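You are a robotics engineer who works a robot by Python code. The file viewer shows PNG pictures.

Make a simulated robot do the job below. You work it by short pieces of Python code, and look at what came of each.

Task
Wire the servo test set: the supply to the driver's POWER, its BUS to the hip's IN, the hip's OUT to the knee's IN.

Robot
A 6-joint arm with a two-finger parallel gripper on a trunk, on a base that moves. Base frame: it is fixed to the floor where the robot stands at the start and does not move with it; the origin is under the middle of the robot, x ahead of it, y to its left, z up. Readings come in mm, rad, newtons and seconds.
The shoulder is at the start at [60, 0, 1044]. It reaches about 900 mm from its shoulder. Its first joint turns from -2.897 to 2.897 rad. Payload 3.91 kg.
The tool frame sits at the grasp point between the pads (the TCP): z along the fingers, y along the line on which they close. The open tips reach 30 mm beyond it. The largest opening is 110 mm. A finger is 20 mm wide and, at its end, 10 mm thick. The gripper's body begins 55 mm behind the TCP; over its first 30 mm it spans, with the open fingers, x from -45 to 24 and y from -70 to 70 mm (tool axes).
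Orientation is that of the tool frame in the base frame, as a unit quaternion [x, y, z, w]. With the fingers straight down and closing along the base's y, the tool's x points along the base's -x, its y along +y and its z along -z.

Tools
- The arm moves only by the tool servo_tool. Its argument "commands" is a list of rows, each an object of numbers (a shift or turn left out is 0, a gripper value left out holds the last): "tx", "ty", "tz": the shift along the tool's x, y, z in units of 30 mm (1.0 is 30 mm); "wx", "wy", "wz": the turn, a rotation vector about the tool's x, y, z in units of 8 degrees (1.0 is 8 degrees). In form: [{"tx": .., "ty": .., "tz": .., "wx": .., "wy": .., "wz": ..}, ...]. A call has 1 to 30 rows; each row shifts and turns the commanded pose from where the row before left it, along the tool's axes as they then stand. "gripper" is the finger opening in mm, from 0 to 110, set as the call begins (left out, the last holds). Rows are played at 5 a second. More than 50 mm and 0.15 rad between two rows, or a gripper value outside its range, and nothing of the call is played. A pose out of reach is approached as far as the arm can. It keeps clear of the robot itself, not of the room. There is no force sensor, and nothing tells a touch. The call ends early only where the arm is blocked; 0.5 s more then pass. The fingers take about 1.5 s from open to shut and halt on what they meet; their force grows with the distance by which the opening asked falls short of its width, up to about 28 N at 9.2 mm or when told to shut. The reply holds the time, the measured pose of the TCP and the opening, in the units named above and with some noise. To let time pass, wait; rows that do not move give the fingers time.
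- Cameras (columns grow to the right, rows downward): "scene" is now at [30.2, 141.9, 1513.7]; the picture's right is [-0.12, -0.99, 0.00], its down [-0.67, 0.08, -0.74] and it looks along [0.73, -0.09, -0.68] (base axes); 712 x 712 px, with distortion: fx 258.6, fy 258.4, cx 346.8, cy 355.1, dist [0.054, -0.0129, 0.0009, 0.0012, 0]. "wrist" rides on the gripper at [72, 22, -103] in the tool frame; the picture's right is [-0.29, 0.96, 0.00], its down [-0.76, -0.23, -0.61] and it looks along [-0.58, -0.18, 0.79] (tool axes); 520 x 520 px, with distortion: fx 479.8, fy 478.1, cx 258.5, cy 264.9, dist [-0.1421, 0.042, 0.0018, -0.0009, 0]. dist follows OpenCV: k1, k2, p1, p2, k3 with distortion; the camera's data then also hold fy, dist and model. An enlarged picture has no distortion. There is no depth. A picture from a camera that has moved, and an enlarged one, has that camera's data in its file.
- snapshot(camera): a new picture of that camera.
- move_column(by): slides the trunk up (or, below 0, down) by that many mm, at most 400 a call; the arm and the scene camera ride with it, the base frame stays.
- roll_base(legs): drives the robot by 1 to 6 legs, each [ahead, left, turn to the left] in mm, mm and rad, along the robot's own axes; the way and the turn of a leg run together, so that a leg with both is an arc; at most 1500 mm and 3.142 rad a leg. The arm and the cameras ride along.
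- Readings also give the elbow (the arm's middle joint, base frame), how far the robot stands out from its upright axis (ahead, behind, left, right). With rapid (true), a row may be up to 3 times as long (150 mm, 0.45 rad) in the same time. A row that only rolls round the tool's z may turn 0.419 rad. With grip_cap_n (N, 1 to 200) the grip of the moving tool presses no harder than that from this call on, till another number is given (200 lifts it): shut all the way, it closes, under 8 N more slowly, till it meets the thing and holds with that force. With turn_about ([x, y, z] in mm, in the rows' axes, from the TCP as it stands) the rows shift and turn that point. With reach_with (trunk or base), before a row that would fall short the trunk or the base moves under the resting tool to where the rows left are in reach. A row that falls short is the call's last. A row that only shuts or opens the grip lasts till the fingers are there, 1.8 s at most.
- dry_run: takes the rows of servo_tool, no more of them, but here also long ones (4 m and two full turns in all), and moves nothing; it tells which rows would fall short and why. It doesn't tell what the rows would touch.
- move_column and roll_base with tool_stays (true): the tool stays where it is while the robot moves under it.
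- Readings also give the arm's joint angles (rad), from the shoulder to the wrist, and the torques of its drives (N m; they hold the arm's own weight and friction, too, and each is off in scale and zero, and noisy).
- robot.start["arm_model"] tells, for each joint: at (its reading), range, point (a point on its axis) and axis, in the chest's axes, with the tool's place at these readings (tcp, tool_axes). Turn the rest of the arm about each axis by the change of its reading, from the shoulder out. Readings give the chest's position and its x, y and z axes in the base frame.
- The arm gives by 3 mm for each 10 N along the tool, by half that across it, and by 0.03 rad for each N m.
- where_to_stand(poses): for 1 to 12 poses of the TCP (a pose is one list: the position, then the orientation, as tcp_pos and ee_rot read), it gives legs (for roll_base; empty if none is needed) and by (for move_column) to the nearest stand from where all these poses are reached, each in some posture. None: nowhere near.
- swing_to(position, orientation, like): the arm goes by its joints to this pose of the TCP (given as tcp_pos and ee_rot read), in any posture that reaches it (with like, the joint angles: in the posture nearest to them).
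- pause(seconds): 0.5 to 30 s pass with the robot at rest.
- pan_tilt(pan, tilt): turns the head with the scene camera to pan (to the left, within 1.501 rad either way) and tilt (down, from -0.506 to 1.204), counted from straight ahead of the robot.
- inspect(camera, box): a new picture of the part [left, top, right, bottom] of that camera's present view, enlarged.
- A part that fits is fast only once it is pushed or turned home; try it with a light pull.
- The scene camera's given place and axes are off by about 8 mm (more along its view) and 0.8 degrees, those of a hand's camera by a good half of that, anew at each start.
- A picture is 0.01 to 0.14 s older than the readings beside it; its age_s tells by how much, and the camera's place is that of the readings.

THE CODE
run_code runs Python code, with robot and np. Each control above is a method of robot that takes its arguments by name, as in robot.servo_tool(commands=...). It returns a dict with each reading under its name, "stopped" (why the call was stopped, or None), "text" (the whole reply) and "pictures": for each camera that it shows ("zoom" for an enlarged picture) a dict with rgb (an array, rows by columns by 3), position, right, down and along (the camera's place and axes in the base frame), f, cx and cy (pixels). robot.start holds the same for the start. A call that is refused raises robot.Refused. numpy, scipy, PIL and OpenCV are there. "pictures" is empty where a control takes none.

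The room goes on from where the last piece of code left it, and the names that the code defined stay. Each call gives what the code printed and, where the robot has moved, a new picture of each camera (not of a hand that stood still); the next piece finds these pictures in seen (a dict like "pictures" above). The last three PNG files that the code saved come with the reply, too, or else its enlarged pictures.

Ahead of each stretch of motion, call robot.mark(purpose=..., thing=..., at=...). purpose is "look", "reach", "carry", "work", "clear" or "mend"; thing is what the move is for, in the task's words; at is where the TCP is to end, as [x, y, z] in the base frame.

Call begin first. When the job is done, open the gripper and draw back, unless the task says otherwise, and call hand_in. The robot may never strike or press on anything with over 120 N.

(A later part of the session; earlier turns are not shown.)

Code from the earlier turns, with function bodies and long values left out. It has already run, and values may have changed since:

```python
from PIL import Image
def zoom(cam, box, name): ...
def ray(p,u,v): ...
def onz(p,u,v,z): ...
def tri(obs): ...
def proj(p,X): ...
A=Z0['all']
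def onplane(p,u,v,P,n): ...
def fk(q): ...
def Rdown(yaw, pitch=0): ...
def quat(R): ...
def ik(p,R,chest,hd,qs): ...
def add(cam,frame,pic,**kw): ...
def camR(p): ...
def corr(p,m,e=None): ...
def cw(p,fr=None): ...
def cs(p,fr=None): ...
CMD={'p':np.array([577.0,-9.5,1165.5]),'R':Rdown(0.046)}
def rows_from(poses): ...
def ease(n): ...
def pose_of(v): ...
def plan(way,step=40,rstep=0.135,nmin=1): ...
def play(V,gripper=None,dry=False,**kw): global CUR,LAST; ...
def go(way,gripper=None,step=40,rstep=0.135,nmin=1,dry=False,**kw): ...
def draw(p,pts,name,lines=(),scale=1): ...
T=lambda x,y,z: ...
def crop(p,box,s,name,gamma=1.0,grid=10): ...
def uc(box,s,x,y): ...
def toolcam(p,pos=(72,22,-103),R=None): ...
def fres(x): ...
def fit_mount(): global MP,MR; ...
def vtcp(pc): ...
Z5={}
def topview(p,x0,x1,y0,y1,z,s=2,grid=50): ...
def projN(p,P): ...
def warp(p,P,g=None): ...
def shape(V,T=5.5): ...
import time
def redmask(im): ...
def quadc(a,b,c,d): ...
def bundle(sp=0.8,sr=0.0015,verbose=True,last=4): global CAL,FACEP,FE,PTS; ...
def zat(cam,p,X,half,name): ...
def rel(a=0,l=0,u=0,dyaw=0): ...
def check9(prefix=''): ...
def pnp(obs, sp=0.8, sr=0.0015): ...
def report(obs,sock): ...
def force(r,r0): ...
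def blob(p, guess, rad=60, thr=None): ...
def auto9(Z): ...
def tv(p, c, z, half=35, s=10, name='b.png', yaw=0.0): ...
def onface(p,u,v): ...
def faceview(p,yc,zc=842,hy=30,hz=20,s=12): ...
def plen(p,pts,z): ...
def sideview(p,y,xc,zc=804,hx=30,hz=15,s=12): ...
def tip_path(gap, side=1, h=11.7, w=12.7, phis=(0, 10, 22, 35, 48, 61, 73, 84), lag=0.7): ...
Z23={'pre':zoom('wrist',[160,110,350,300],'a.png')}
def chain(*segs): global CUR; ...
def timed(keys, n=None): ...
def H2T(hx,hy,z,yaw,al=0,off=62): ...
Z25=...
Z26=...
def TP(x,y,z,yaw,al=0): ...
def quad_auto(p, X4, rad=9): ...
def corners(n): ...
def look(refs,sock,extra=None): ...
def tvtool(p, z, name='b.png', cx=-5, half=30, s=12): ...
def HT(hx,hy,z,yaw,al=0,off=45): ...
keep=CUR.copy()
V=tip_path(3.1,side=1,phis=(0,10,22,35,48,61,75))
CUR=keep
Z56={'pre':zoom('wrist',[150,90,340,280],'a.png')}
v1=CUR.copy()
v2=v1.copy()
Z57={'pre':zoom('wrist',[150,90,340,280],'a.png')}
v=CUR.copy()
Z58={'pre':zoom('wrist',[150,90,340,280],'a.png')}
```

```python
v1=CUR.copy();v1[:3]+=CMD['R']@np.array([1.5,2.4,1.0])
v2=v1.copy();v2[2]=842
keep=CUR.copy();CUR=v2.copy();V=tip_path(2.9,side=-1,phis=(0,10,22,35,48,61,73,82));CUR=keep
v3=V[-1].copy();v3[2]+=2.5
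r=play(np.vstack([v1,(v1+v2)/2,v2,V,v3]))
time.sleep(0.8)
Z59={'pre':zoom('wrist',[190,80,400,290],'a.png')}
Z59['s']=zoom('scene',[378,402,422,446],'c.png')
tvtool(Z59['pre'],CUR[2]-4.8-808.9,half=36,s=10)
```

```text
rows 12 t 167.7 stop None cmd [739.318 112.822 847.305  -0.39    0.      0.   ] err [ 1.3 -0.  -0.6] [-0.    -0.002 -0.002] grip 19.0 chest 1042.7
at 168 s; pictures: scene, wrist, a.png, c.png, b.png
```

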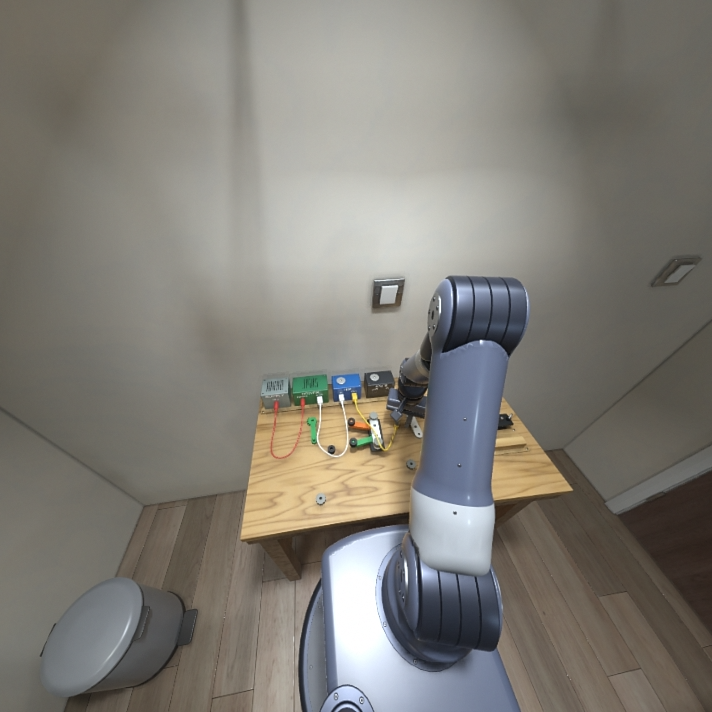

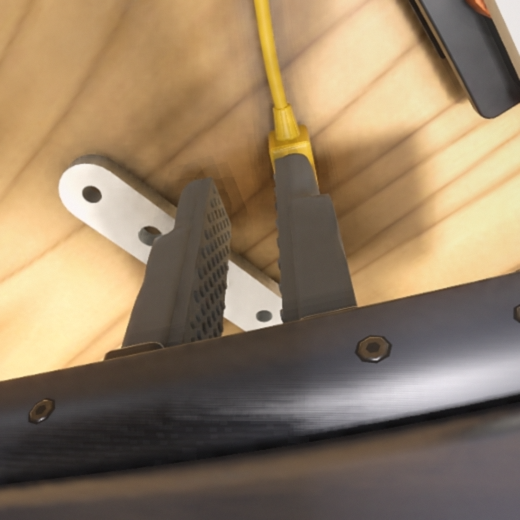

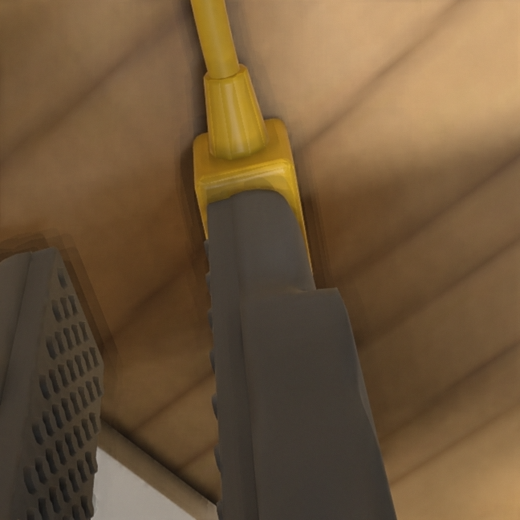

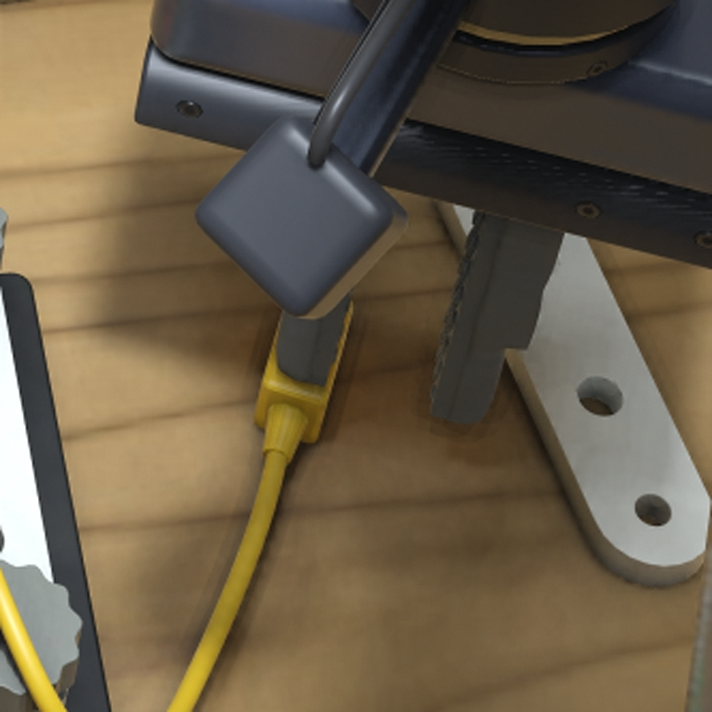

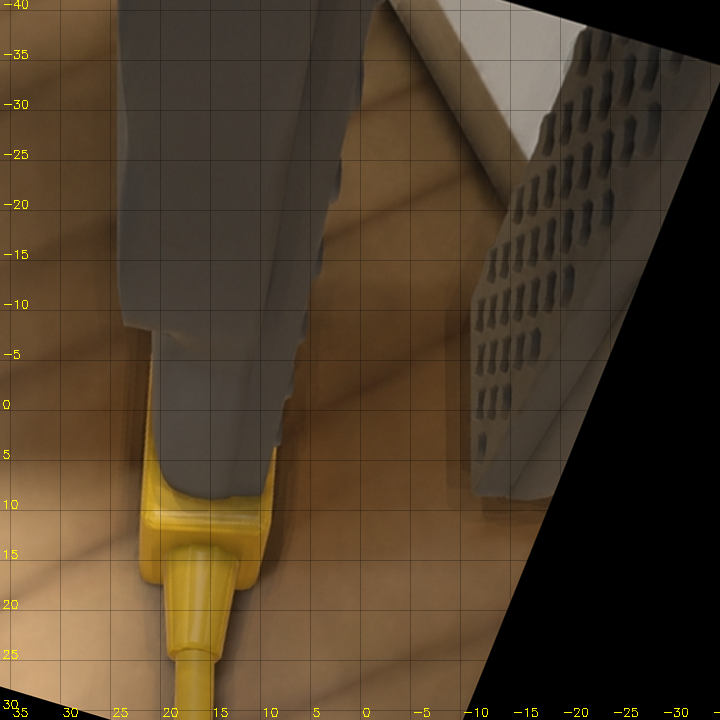

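```python
robot.mark(purpose='mend',thing='yellow plug: take it where its cable lies level on the table',at=[805,-50,833])
v1=CUR.copy();v1[:3]+=CMD['R']@np.array([1.5,15.1,-0.8]);v1[3]-=0.045
v2=v1.copy();v2[2]=833.6
v0=(CUR+v1)/2;v0[2]=849
vm=v1.copy();vm[2]=845
r=go([v0,vm,v2],gripper=25,step=7)
Z60={'pre':zoom('wrist',[160,110,350,300],'a.png')}
tvtool(Z60['pre'],CUR[2]-4.4-811.3)
```

```text
rows 6 t 169.5 stop None cmd [743.672 127.359 833.6    -0.435   0.      0.   ] err [ 2.7 -1.4 -1.1] [-0.002  0.002 -0.001] grip 25.1 chest 1042.8
at 170 s; pictures: scene, wrist, a.png, b.png
```

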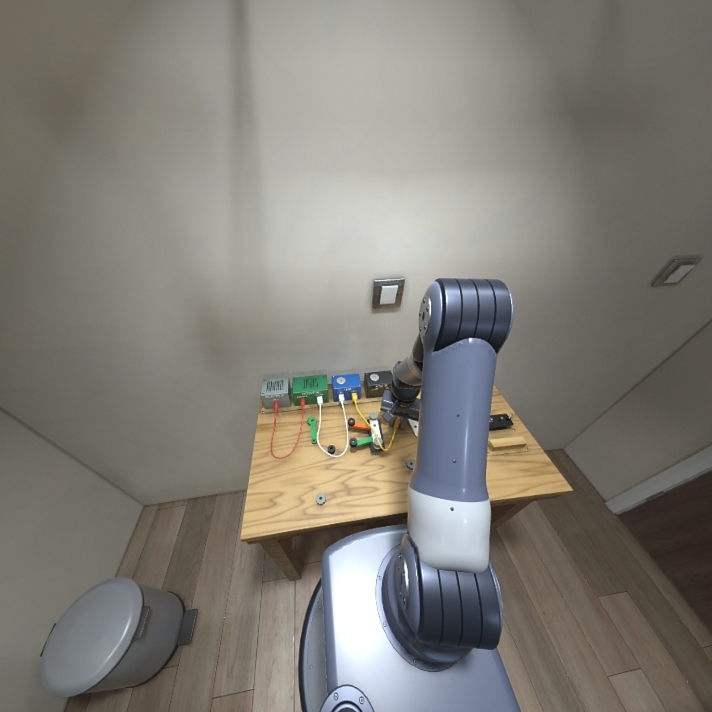

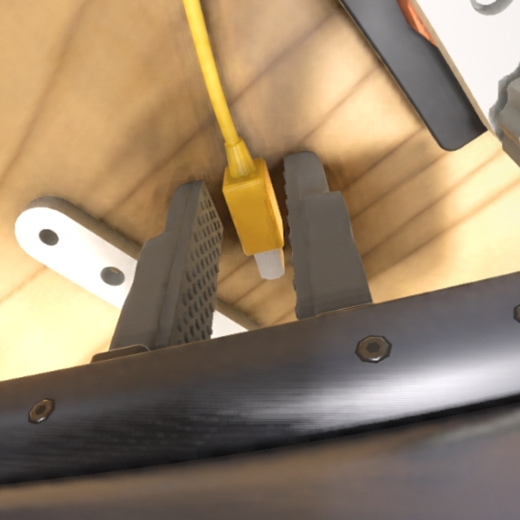

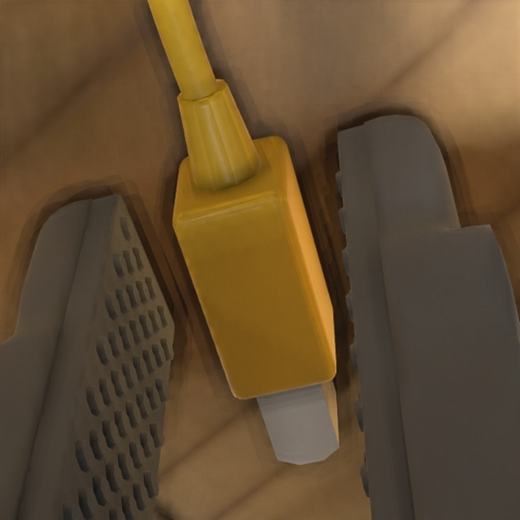

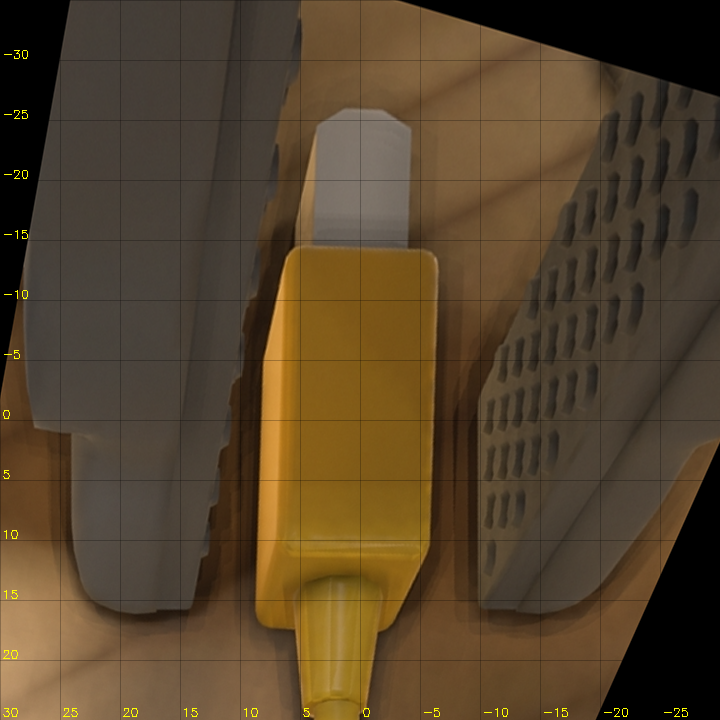

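```python
r=robot.servo_tool(commands=[{}],gripper=0);print(r['gripper_width'])
V=timed([(3,TP(746,127,885,-0.48)),(8,TP(775,115,1070,-0.95)),(12,TP(798,62,1108,-1.4))])
t=play(V,dry=True);print(t)
if t.startswith('every'):
    r=play(V)
    time.sleep(1.5)
    Z61={'s':zoom('scene',[330,320,470,460],'a.png')}
```

```text
12.0
max step 46.3 0.148
every row is in reach
rows 12 t 173.2 stop None cmd [ 798.    62.  1108.    -1.4    0.     0. ] err [ 1.3 -0.7  1.4] [-0.003  0.005  0.001] grip 12.0 chest 1042.8
at 173 s; pictures: scene, wrist, a.png
```

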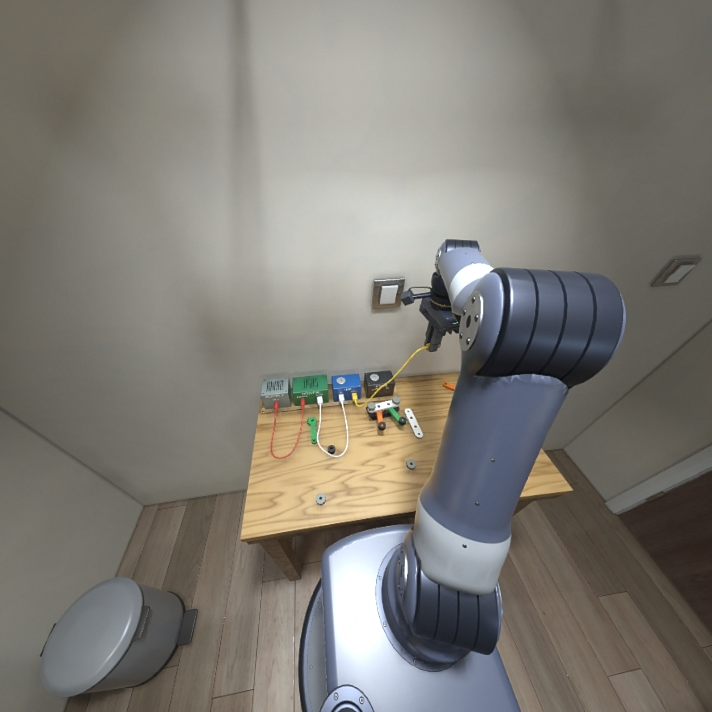

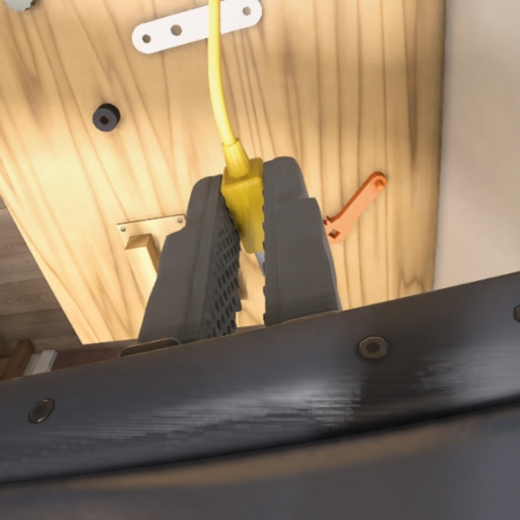

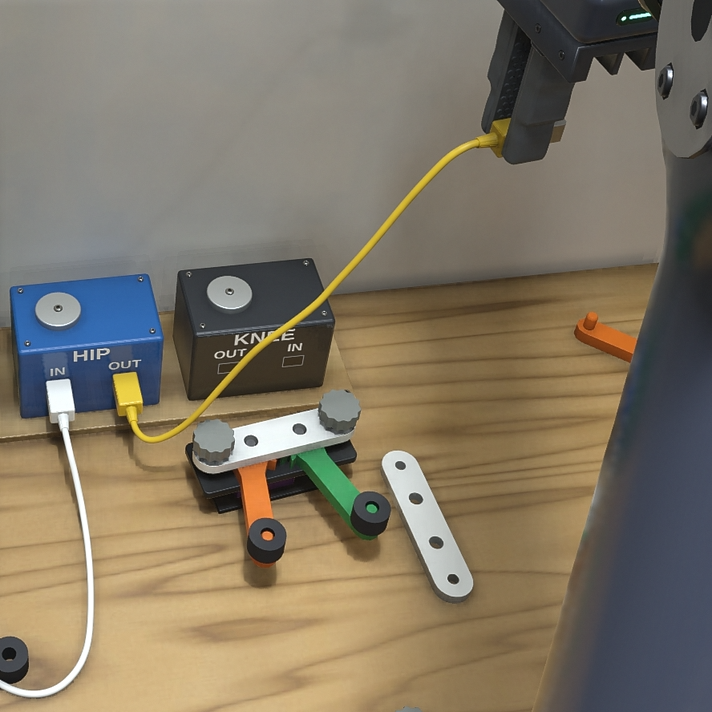

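```python
Z61['m']=zoom('scene',[345,380,417,440],'a.png')
q=cs(Z61['s'])
K={n:onz(q,*uv,z) for n,uv,z in [('knobFar',(213,437),857),('knobNear',(339,407),857),('rollO',(266,536),848),('rollG',(371,509),848)]}
q0_=cs(Z25['s'])
q5=cs(Z5['L'])
K0={n:onz(q5,*uv,z) for n,uv,z in [('knobFar',(527,207),857),('knobNear',(543,305),857),('rollO',(439,228),848),('rollG',(447,307),848)]}
for n in K: print(n,K0[n].round(1),K[n].round(1))
for k in (K0,K): d=k['knobFar']-k['knobNear'];print(np.linalg.norm(d),np.degrees(np.arctan2(d[1],d[0])),np.linalg.norm(k['rollO']-k['rollG']))
Image.fromarray(topview(cs(Z61['m']),680,880,60,280,822,4,20)).save('b.png')
Z61['A']=zoom('scene',[334,380,378,424],'c.png')
```

```text
knobFar [751.6 201.4 857. ] [788.3 201.8 857. ]
knobNear [670.1 203.6 857. ] [804.2 119.5 857. ]
rollO [744.8 269.3 848. ] [722.6 180.5 848. ]
rollG [679.5 270.3 848. ] [735.3 115.1 848. ]
81.49183757276012 -1.5664234278866744 65.33101820536146
83.76476922046594 100.93854938174779 66.68621516032117
at 173 s; pictures: a.png, b.png, c.png
```

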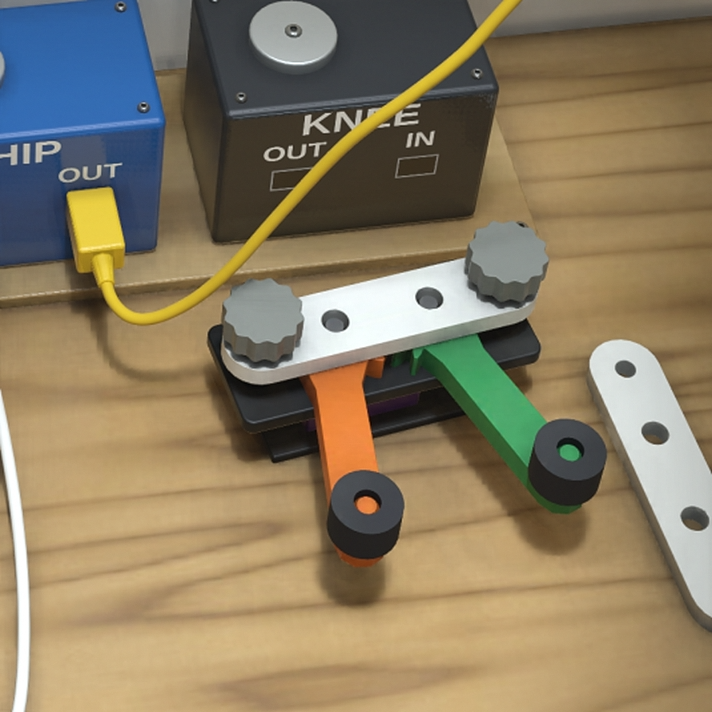

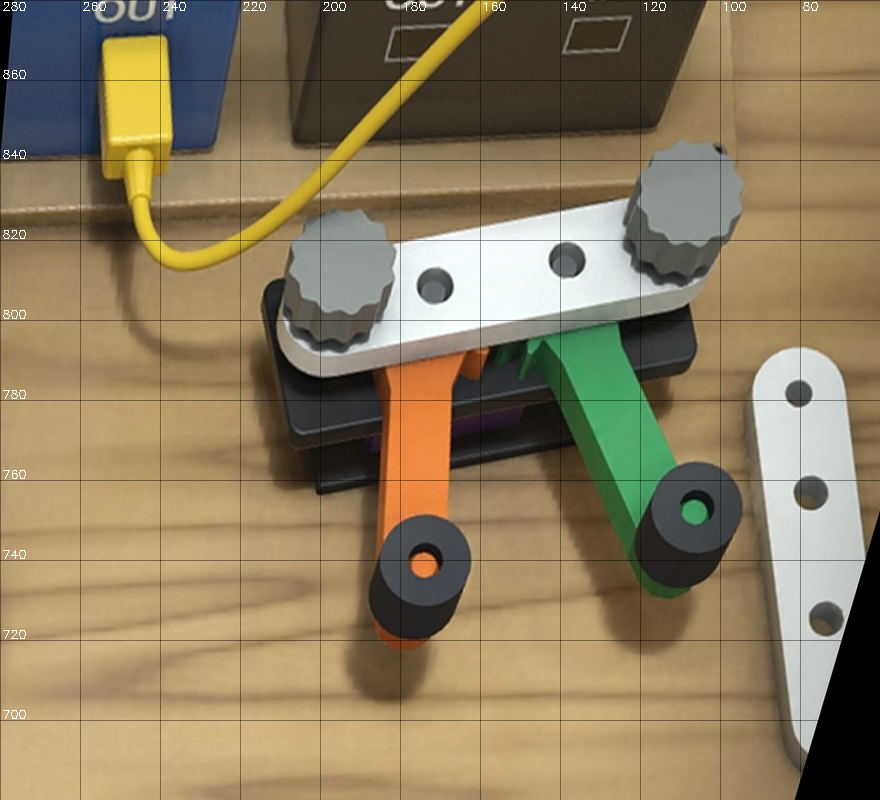

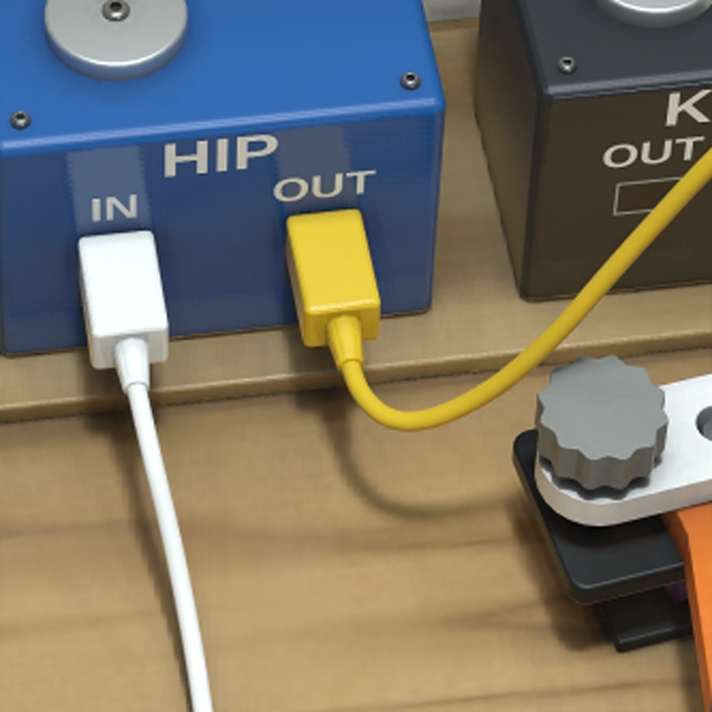

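```python
qa=cs(A,'s0');qb=cs(Z26['s'])
for a,b in [((293,70),(322,167)),((355,65),(449,160)),((289,8),(331,42))]: print(tri([(qa,*a),(qb,*b)]))
print('wall foot',onz(qa,0,547,0),onz(qa,712,432,0))
q=cs(Z61['m']);a=onz(q,263,307,857);b=onz(q,507,249,857);print(a,b,np.linalg.norm(a-b))
q=cs(Z23['L']);a=onz(q,517,217,857);b=onz(q,534,323,857);print(a,b,np.linalg.norm(a-b))
print('bar holes',tri([(cs(Z25['s']),668,322),(cw(Z25['w']),318,247)]),tri([(cs(Z25['s']),682,400),(cw(Z25['w']),223,295)]))
```

```text
(array([ 931.3411,  196.7984, 1120.9405]), [1.73, 1.73])
(array([ 939.3757,  111.0703, 1118.5076]), [0.08, 0.08])
(array([ 950.5044,  193.2001, 1197.4838]), [0.82, 0.82])
wall foot [ 906.6787 1023.1997    0.    ] [ 995.8799 -804.3477    0.    ]
[790.6177 200.7987 857.    ] [806.5183 118.5802 857.    ] 83.74187857758217
[752.8279 200.5855 857.    ] [669.6264 203.1077 857.    ] 83.23972992837999
bar holes (array([723.8872, 202.9825, 847.3817]), [0.61, 0.61]) (array([691.5001, 203.5519, 847.1897]), [0.83, 0.83])
at 173 s; pictures: none, as the robot has not moved
```

```python
import inspect as _i
print(CUR)
s=robot.snapshot(camera='scene')
from PIL import Image
Image.fromarray(s['pictures']['scene']['rgb']).save('s.png')
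print(s['text'])
```

```text
[ 798.    62.  1108.    -1.4    0.     0. ]
taken
at 173 s; pictures: s.png
```

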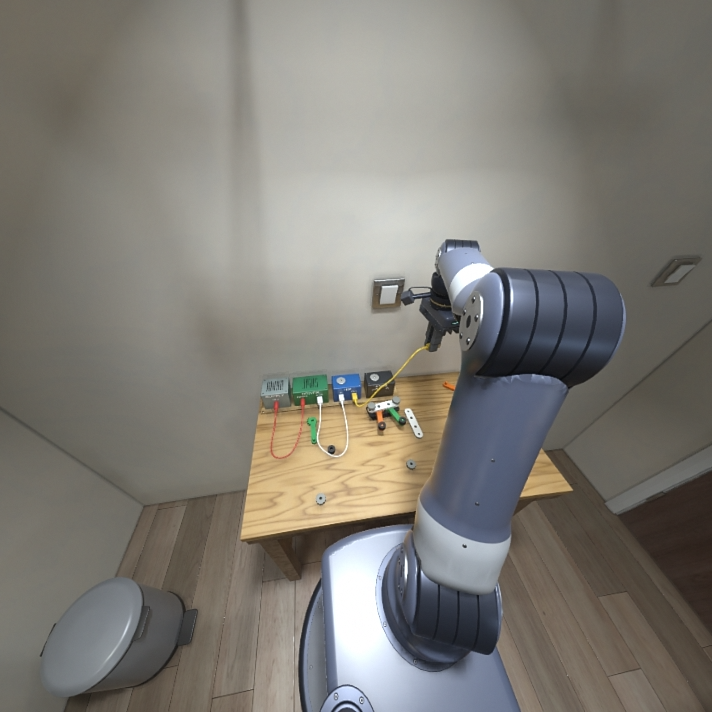

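```python
z=zoom('scene',[330,320,470,460],'a.png')
ZC=cs(z)
z2=zoom('scene',[310,345,490,525],'c.png')
Image.fromarray(topview(cs(z2),600,960,-200,360,800,s=2)).save('b.png')
w=robot.snapshot(camera='wrist')['pictures']['wrist']
Image.fromarray(w['rgb']).save('c.png')
```

```text
at 173 s; pictures: a.png, b.png, c.png
```

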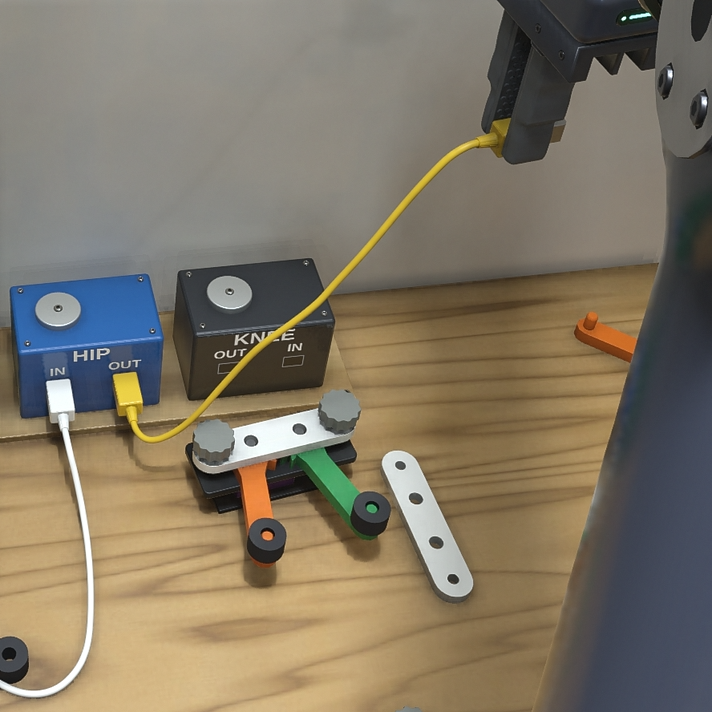

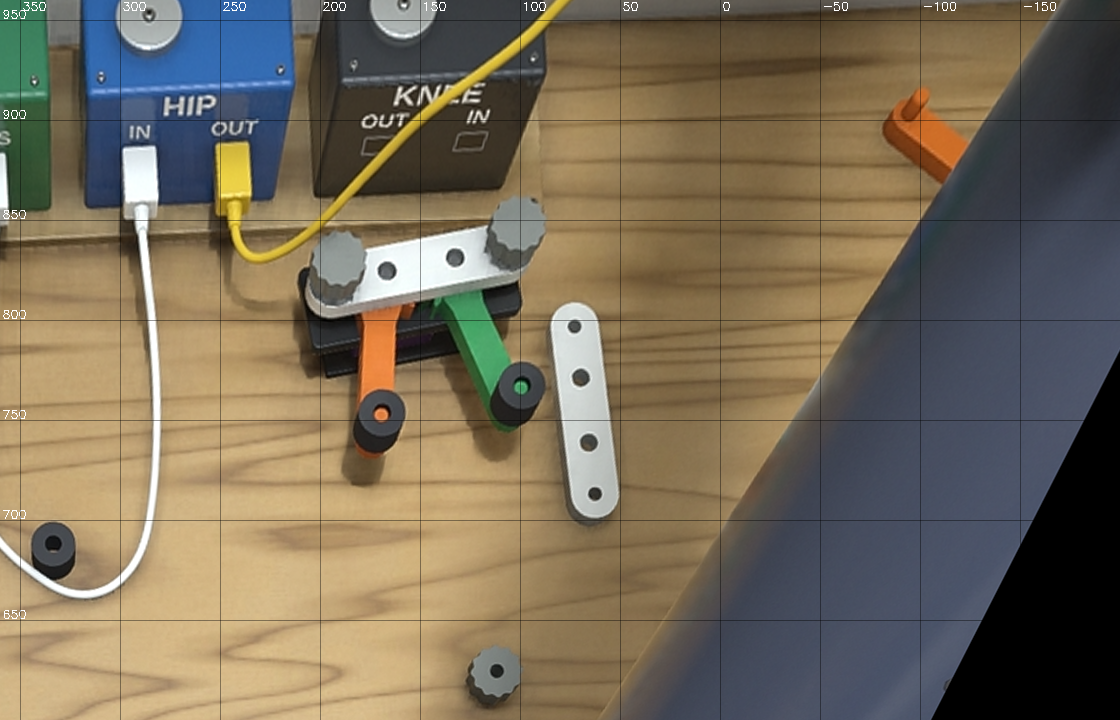

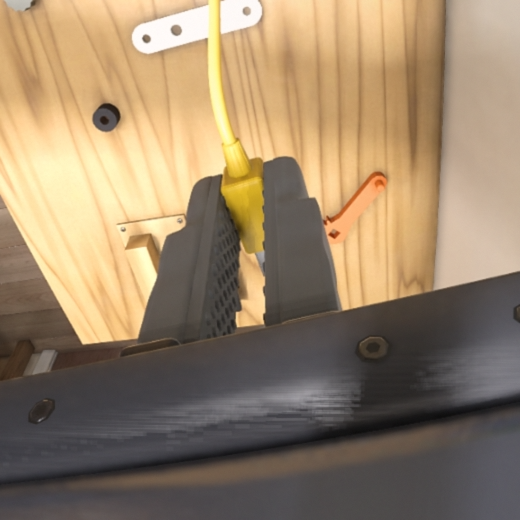

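```python
robot.mark(purpose='mend',thing='yellow lead: lay its free plug aside to put the model gripper back',at=[836,-62,834])
V=shape(plan([[850,18,1065,-1.44],[857,-38,982,-1.48],[853,-62,890,-1.5]],step=34),T=3)
print(len(V),play(V,dry=True))
r=play(V)
z=zoom('scene',[330,350,470,490],'a.png')
Image.fromarray(topview(cs(z),680,960,-120,320,815,s=2.5)).save('b.png')
```

```text
13 every row is in reach
rows 13 t 176.0 stop None cmd [853.  -62.  890.   -1.5   0.    0. ] err [ 1.4 -0.8 -1.3] [-0.     0.003 -0.001] grip 12.0 chest 1042.8
at 176 s; pictures: scene, wrist, a.png, b.png
```

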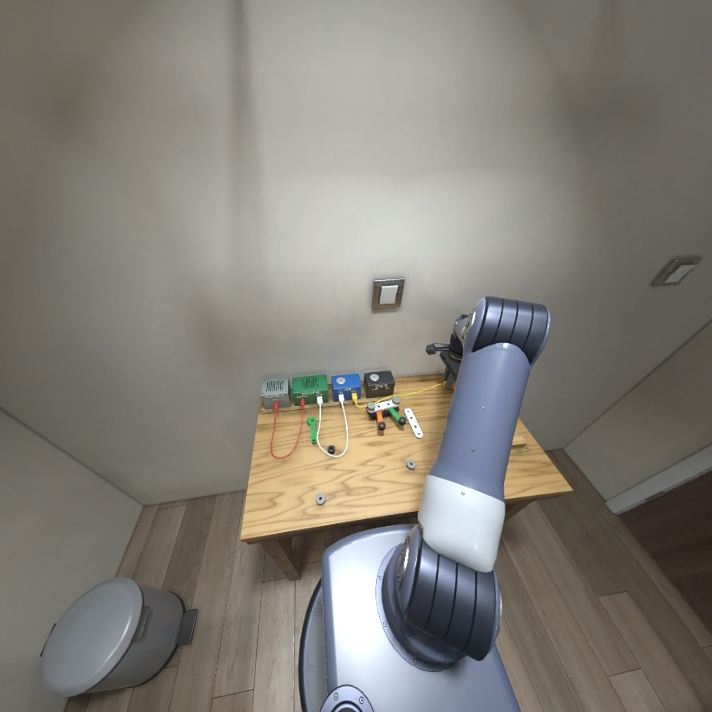

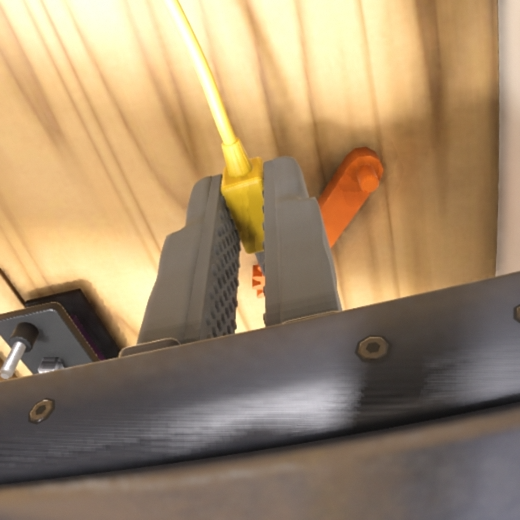

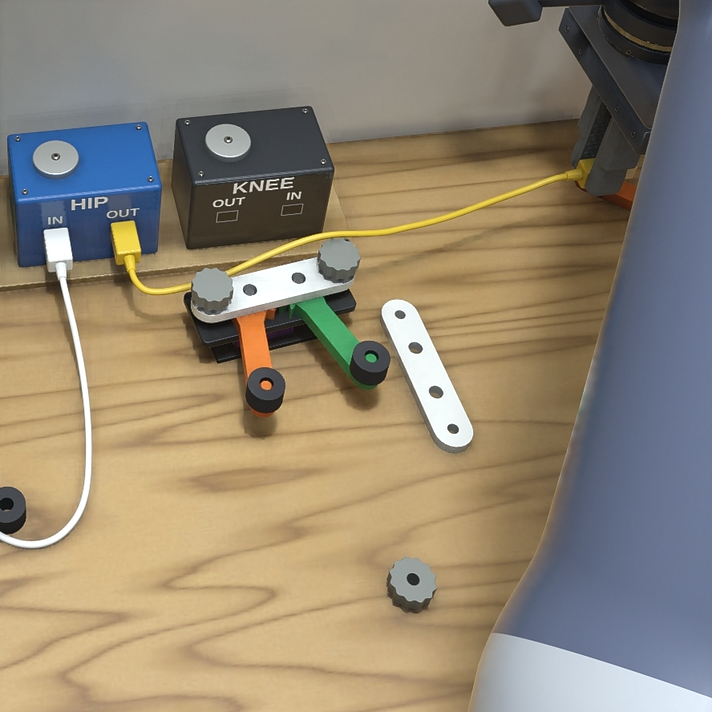

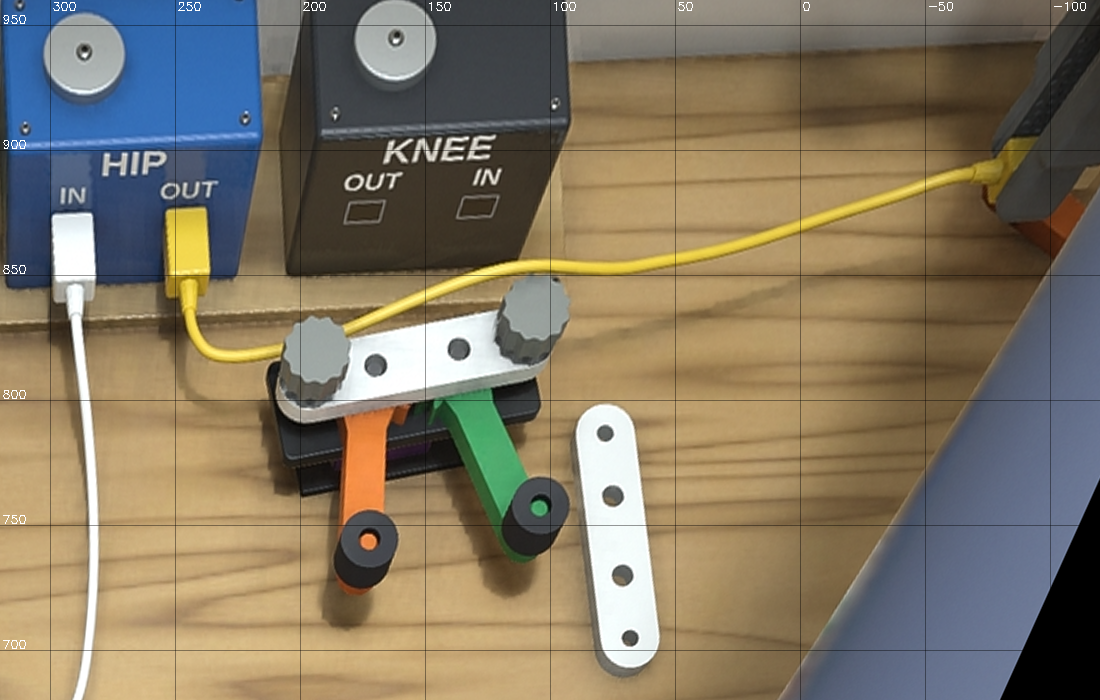

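```python
z=zoom('scene',[350,385,420,425],'a.png')
p=cw(seen['wrist'])
Image.fromarray(topview(p,740,960,-200,20,800,s=3,grid=20)).save('b.png')
```

```text
at 176 s; pictures: a.png, b.png
```

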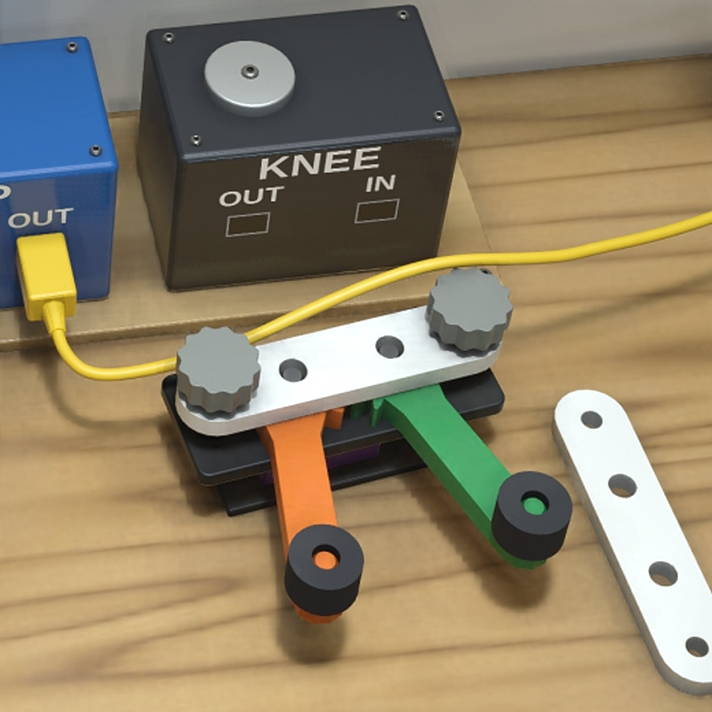

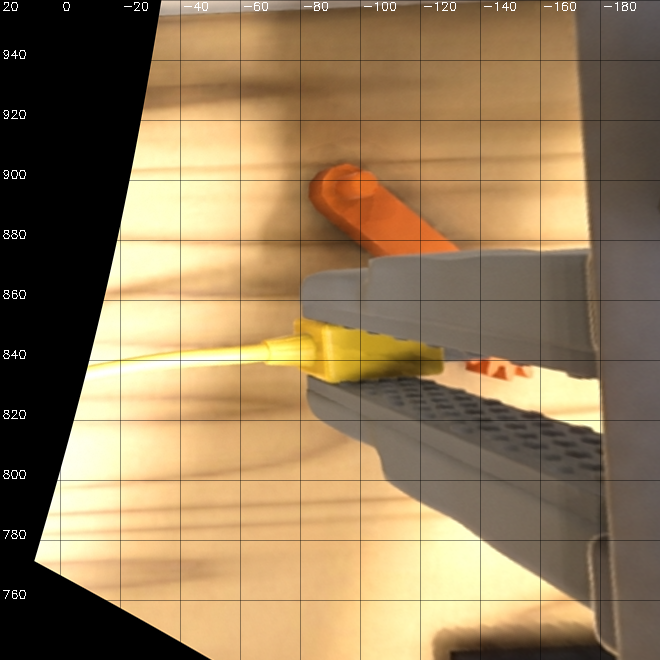

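```python
V=plan([[866,-67,874,-1.5],[864,-66,850,-1.5],[844,-63,838,-1.5],[839,-62,833.9,-1.5]],step=8)
print(len(V))
r=play(V)
z=zoom('scene',[350,385,420,425],'a.png')
z=zoom('scene',[330,350,470,490],'c.png')
Image.fromarray(topview(cs(z),680,960,-120,320,815,s=2.5)).save('b.png')
```

```text
12
rows 12 t 178.6 stop None cmd [839.  -62.  833.9  -1.5   0.    0. ] err [ 2.1 -1.4 -0.2] [-0.001  0.001 -0.001] grip 12.0 chest 1042.8
at 179 s; pictures: scene, wrist, a.png, c.png, b.png
```

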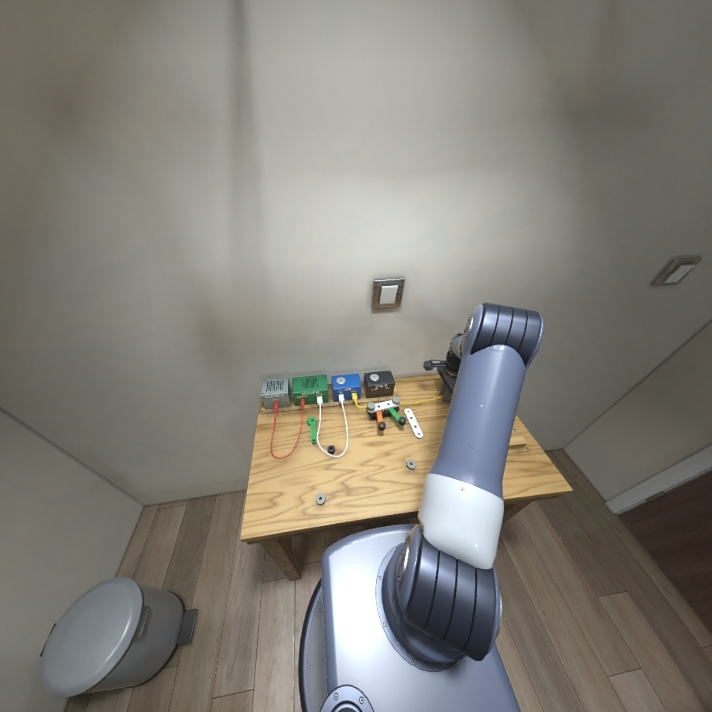

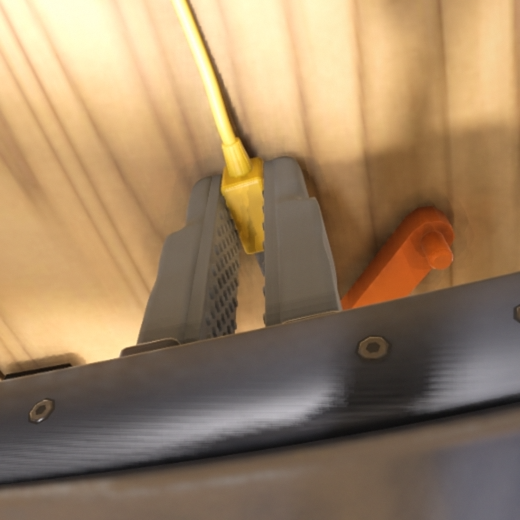

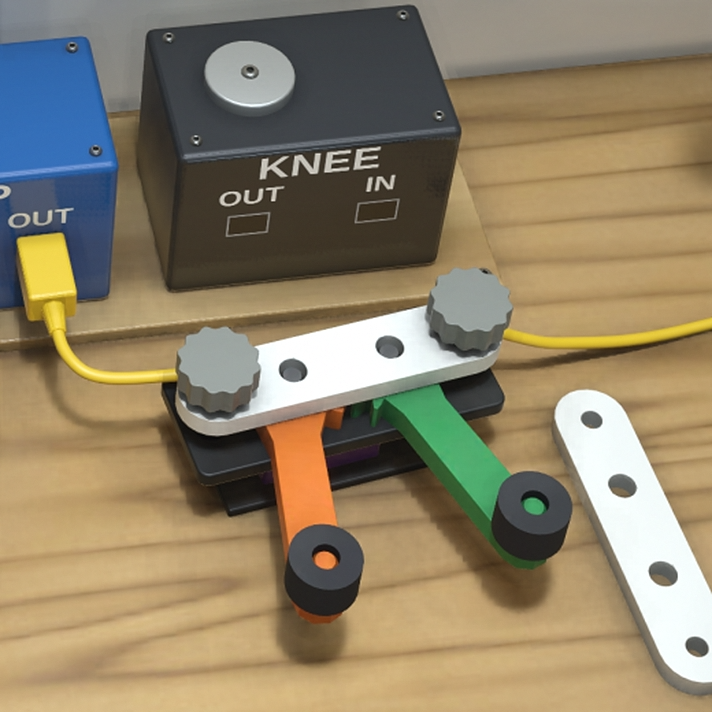

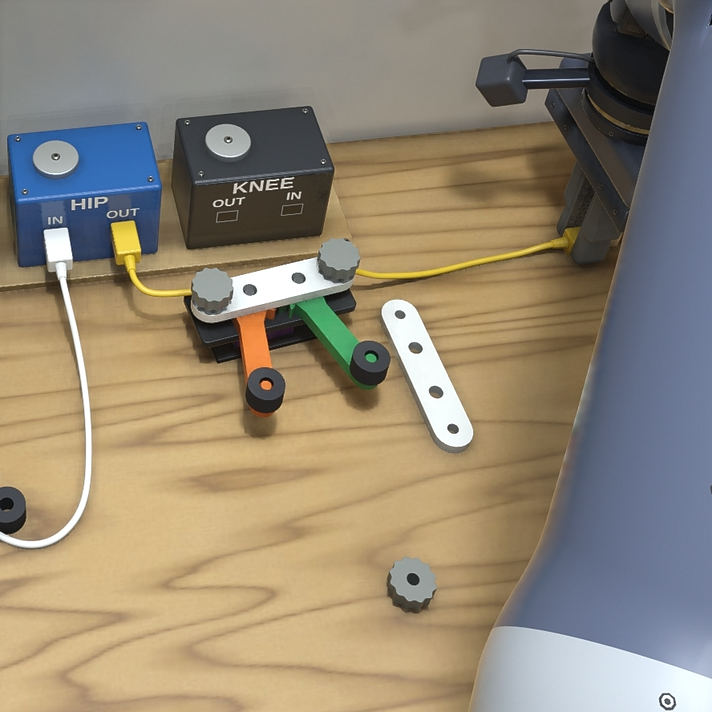

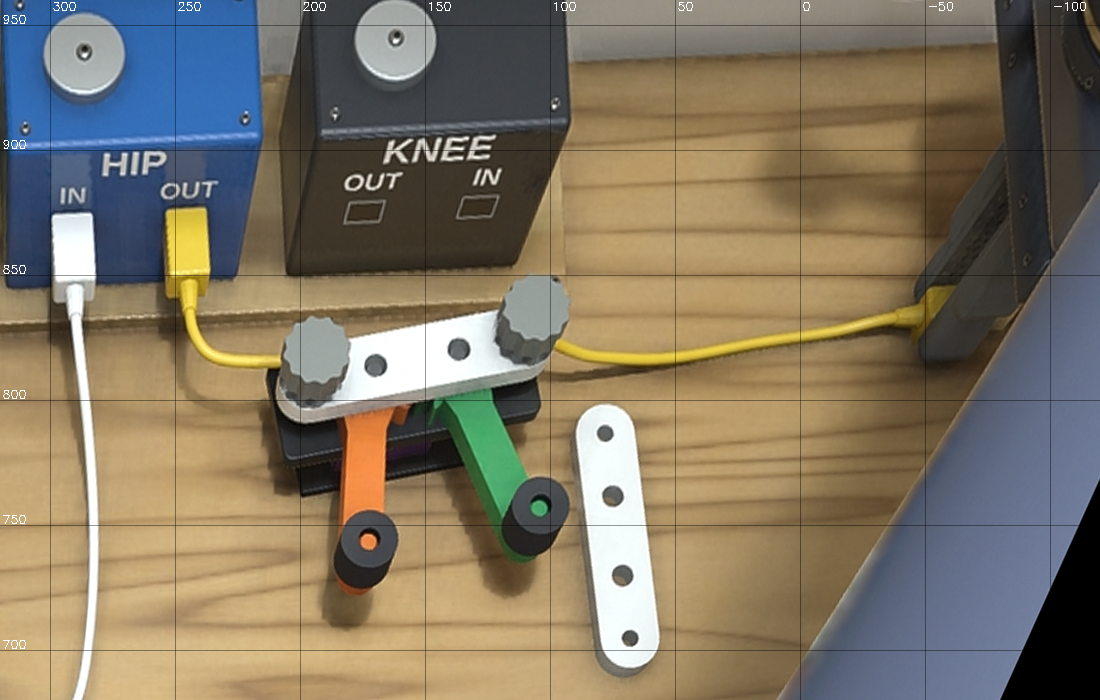

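```python
robot.mark(purpose='mend',thing='model gripper that the yellow lead dragged',at=[797,163,873])
c=CUR.copy()
V=timed([(2,[c[0],c[1],c[2]+0.3,-1.5]),(4,[838,-60,866,-1.49]),(6,[830,-15,906,-1.46]),(9,[806,110,915,-1.40]),(12,[797.2,163.6,900,-1.38])])
r=play(V,gripper=38)
p=cw(seen['wrist'])
tvtool(seen['wrist'],CUR[2]-4.4-847.3,cx=0,half=60,s=6)
z=zoom('scene',[330,350,470,490],'a.png')
```

```text
max step 49.3 0.023
rows 12 t 181.8 stop None cmd [797.2  163.6  900.    -1.38   0.     0.  ] err [ 1.3 -0.5 -0.7] [-0.003 -0.    -0.001] grip 37.9 chest 1042.8
at 182 s; pictures: scene, wrist, b.png, a.png
```

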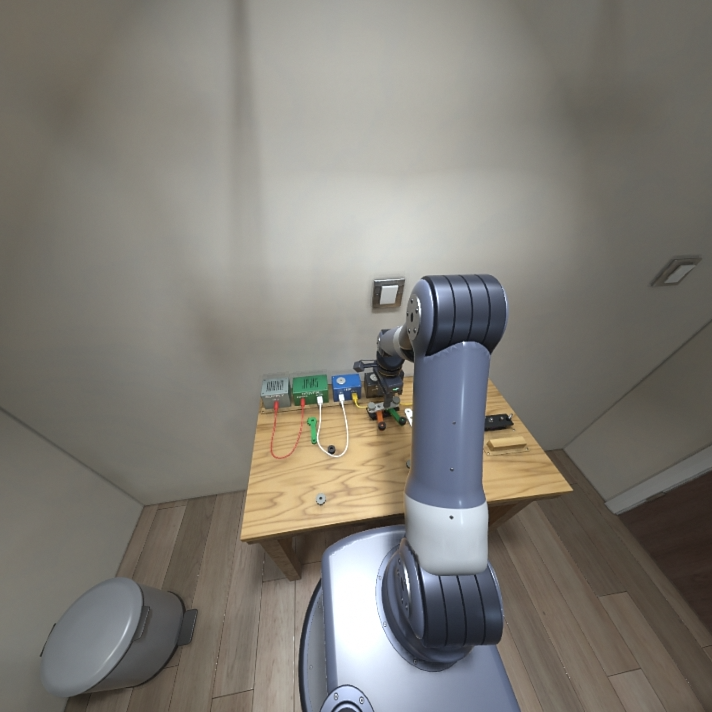

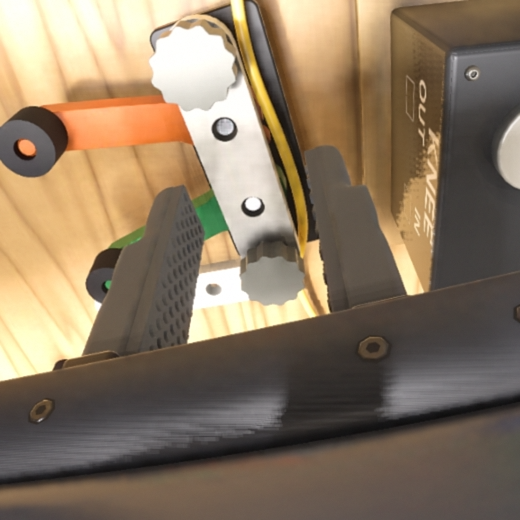

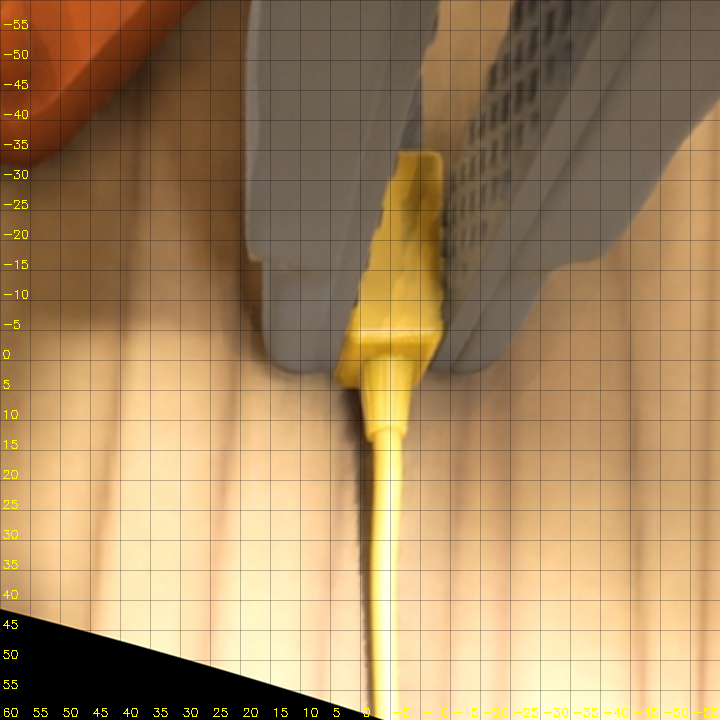

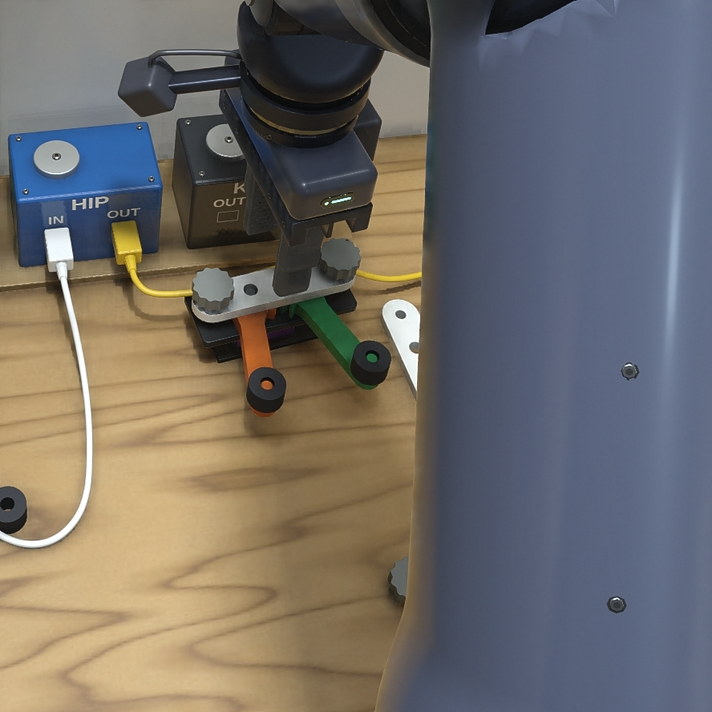

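```python
W1=zoom('wrist',[130,0,400,330],'a.png')
tvtool(seen['wrist'],CUR[2]-4.4-847.3,cx=0,half=60,s=6)
W1b=zoom('wrist',[200,90,340,230],'c.png')
WA=seen['wrist']
```

```text
at 182 s; pictures: a.png, b.png, c.png
```

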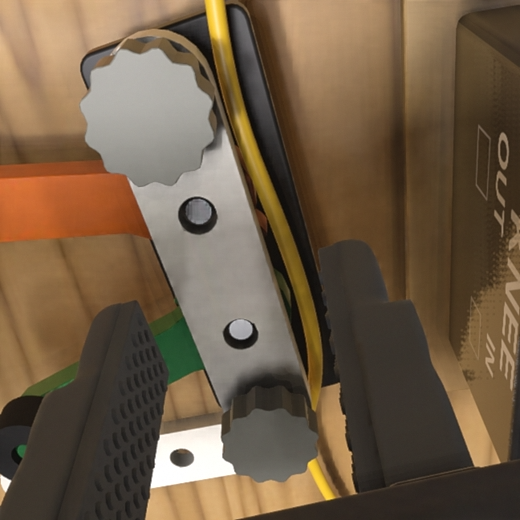

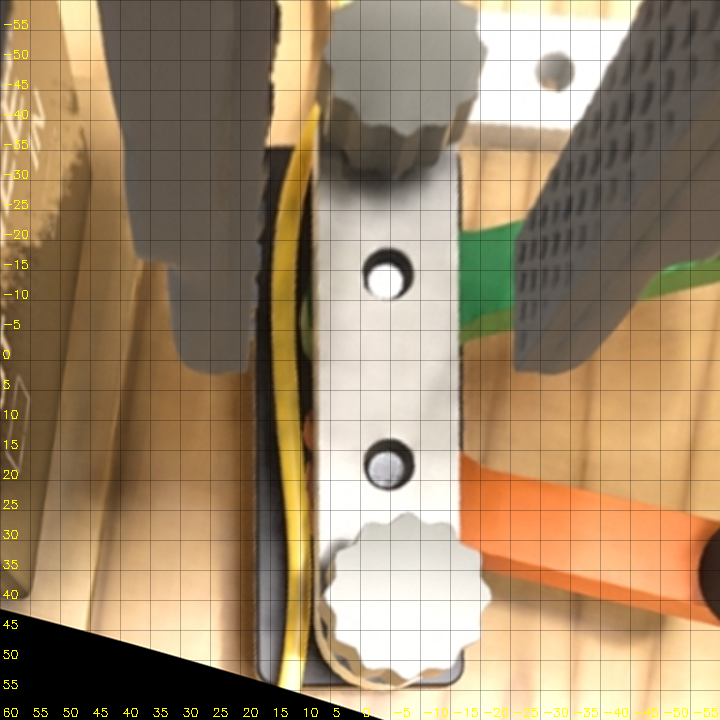

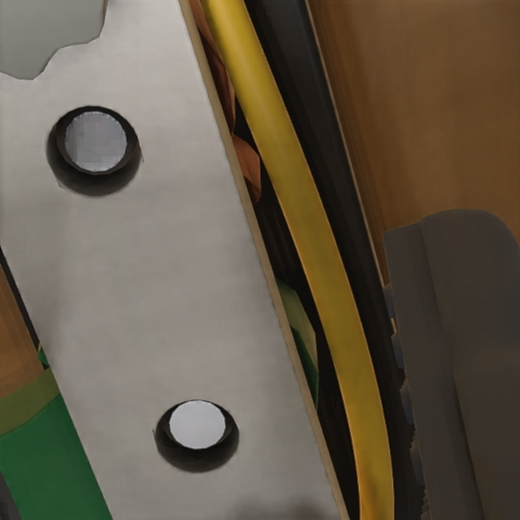

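```python
q=toolcam(W1b,MP,MR)
from scipy.ndimage import map_coordinates as mc
def width_at(pic,q,zt,x,y0,y1):
    ys=np.arange(y0,y1,0.05);P=np.stack([np.full_like(ys,x),ys,np.full_like(ys,zt)],-1)[None]
    im=warp(q,P)[0].astype(float);yel=(im[:,0]+im[:,1])/2-im[:,2]
    m=yel>yel.max()*0.5;i=np.argmax(yel);a=i;b=i
    while a>0 and m[a]:a-=1
    while b<len(m)-1 and m[b]:b+=1
    return ys[a],ys[b],ys[b]-ys[a]
zt=CUR[2]-4.4-847.3
for x in (-12,-5,0,5,10): print(x,np.round(width_at(W1b,q,zt,x,9.8,20),2))
# cable thickness from the scene camera close to plug A (z~835)
Z=zoom('scene',[350,398,370,418],'a.png');Zc=cs(Z)
im=Z['rgb'].astype(float);yel=(im[...,0]+im[...,1])/2-im[...,2]
u,v=proj(Zc,[801,228,830]);print(u,v,np.linalg.norm(np.array(Zc['position'])-[801,228,830])/Zc['f'])
for uu in (480,520,560): print(uu,np.where(yel[:,uu]>120)[0][[0,-1]])
qa=toolcam(WA,MP,MR)
for n,(u,v) in dict(h1=(225,128),h2=(252,207)).items(): print(n,onz(qa,u,v,zt).round(1))
```

```text
-12 [11.05 14.8   3.75]
-5 [11.  14.8  3.8]
0 [10.8  14.65  3.85]
5 [10.55 14.4   3.85]
10 [10.25 14.    3.75]
389.4936053925487 355.0624156720229 0.20692212623324285
Traceback (most recent call last):
  File "code125", line 16, in <module>
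    for uu in (480,520,560): print(uu,np.where(yel[:,uu]>120)[0][[0,-1]])
                                      ~~~~~~~~~~~~~~~~~~~~~~~~~~^^^^^^^^
IndexError: index 0 is out of bounds for axis 0 with size 0
at 182 s; pictures: a.png
```

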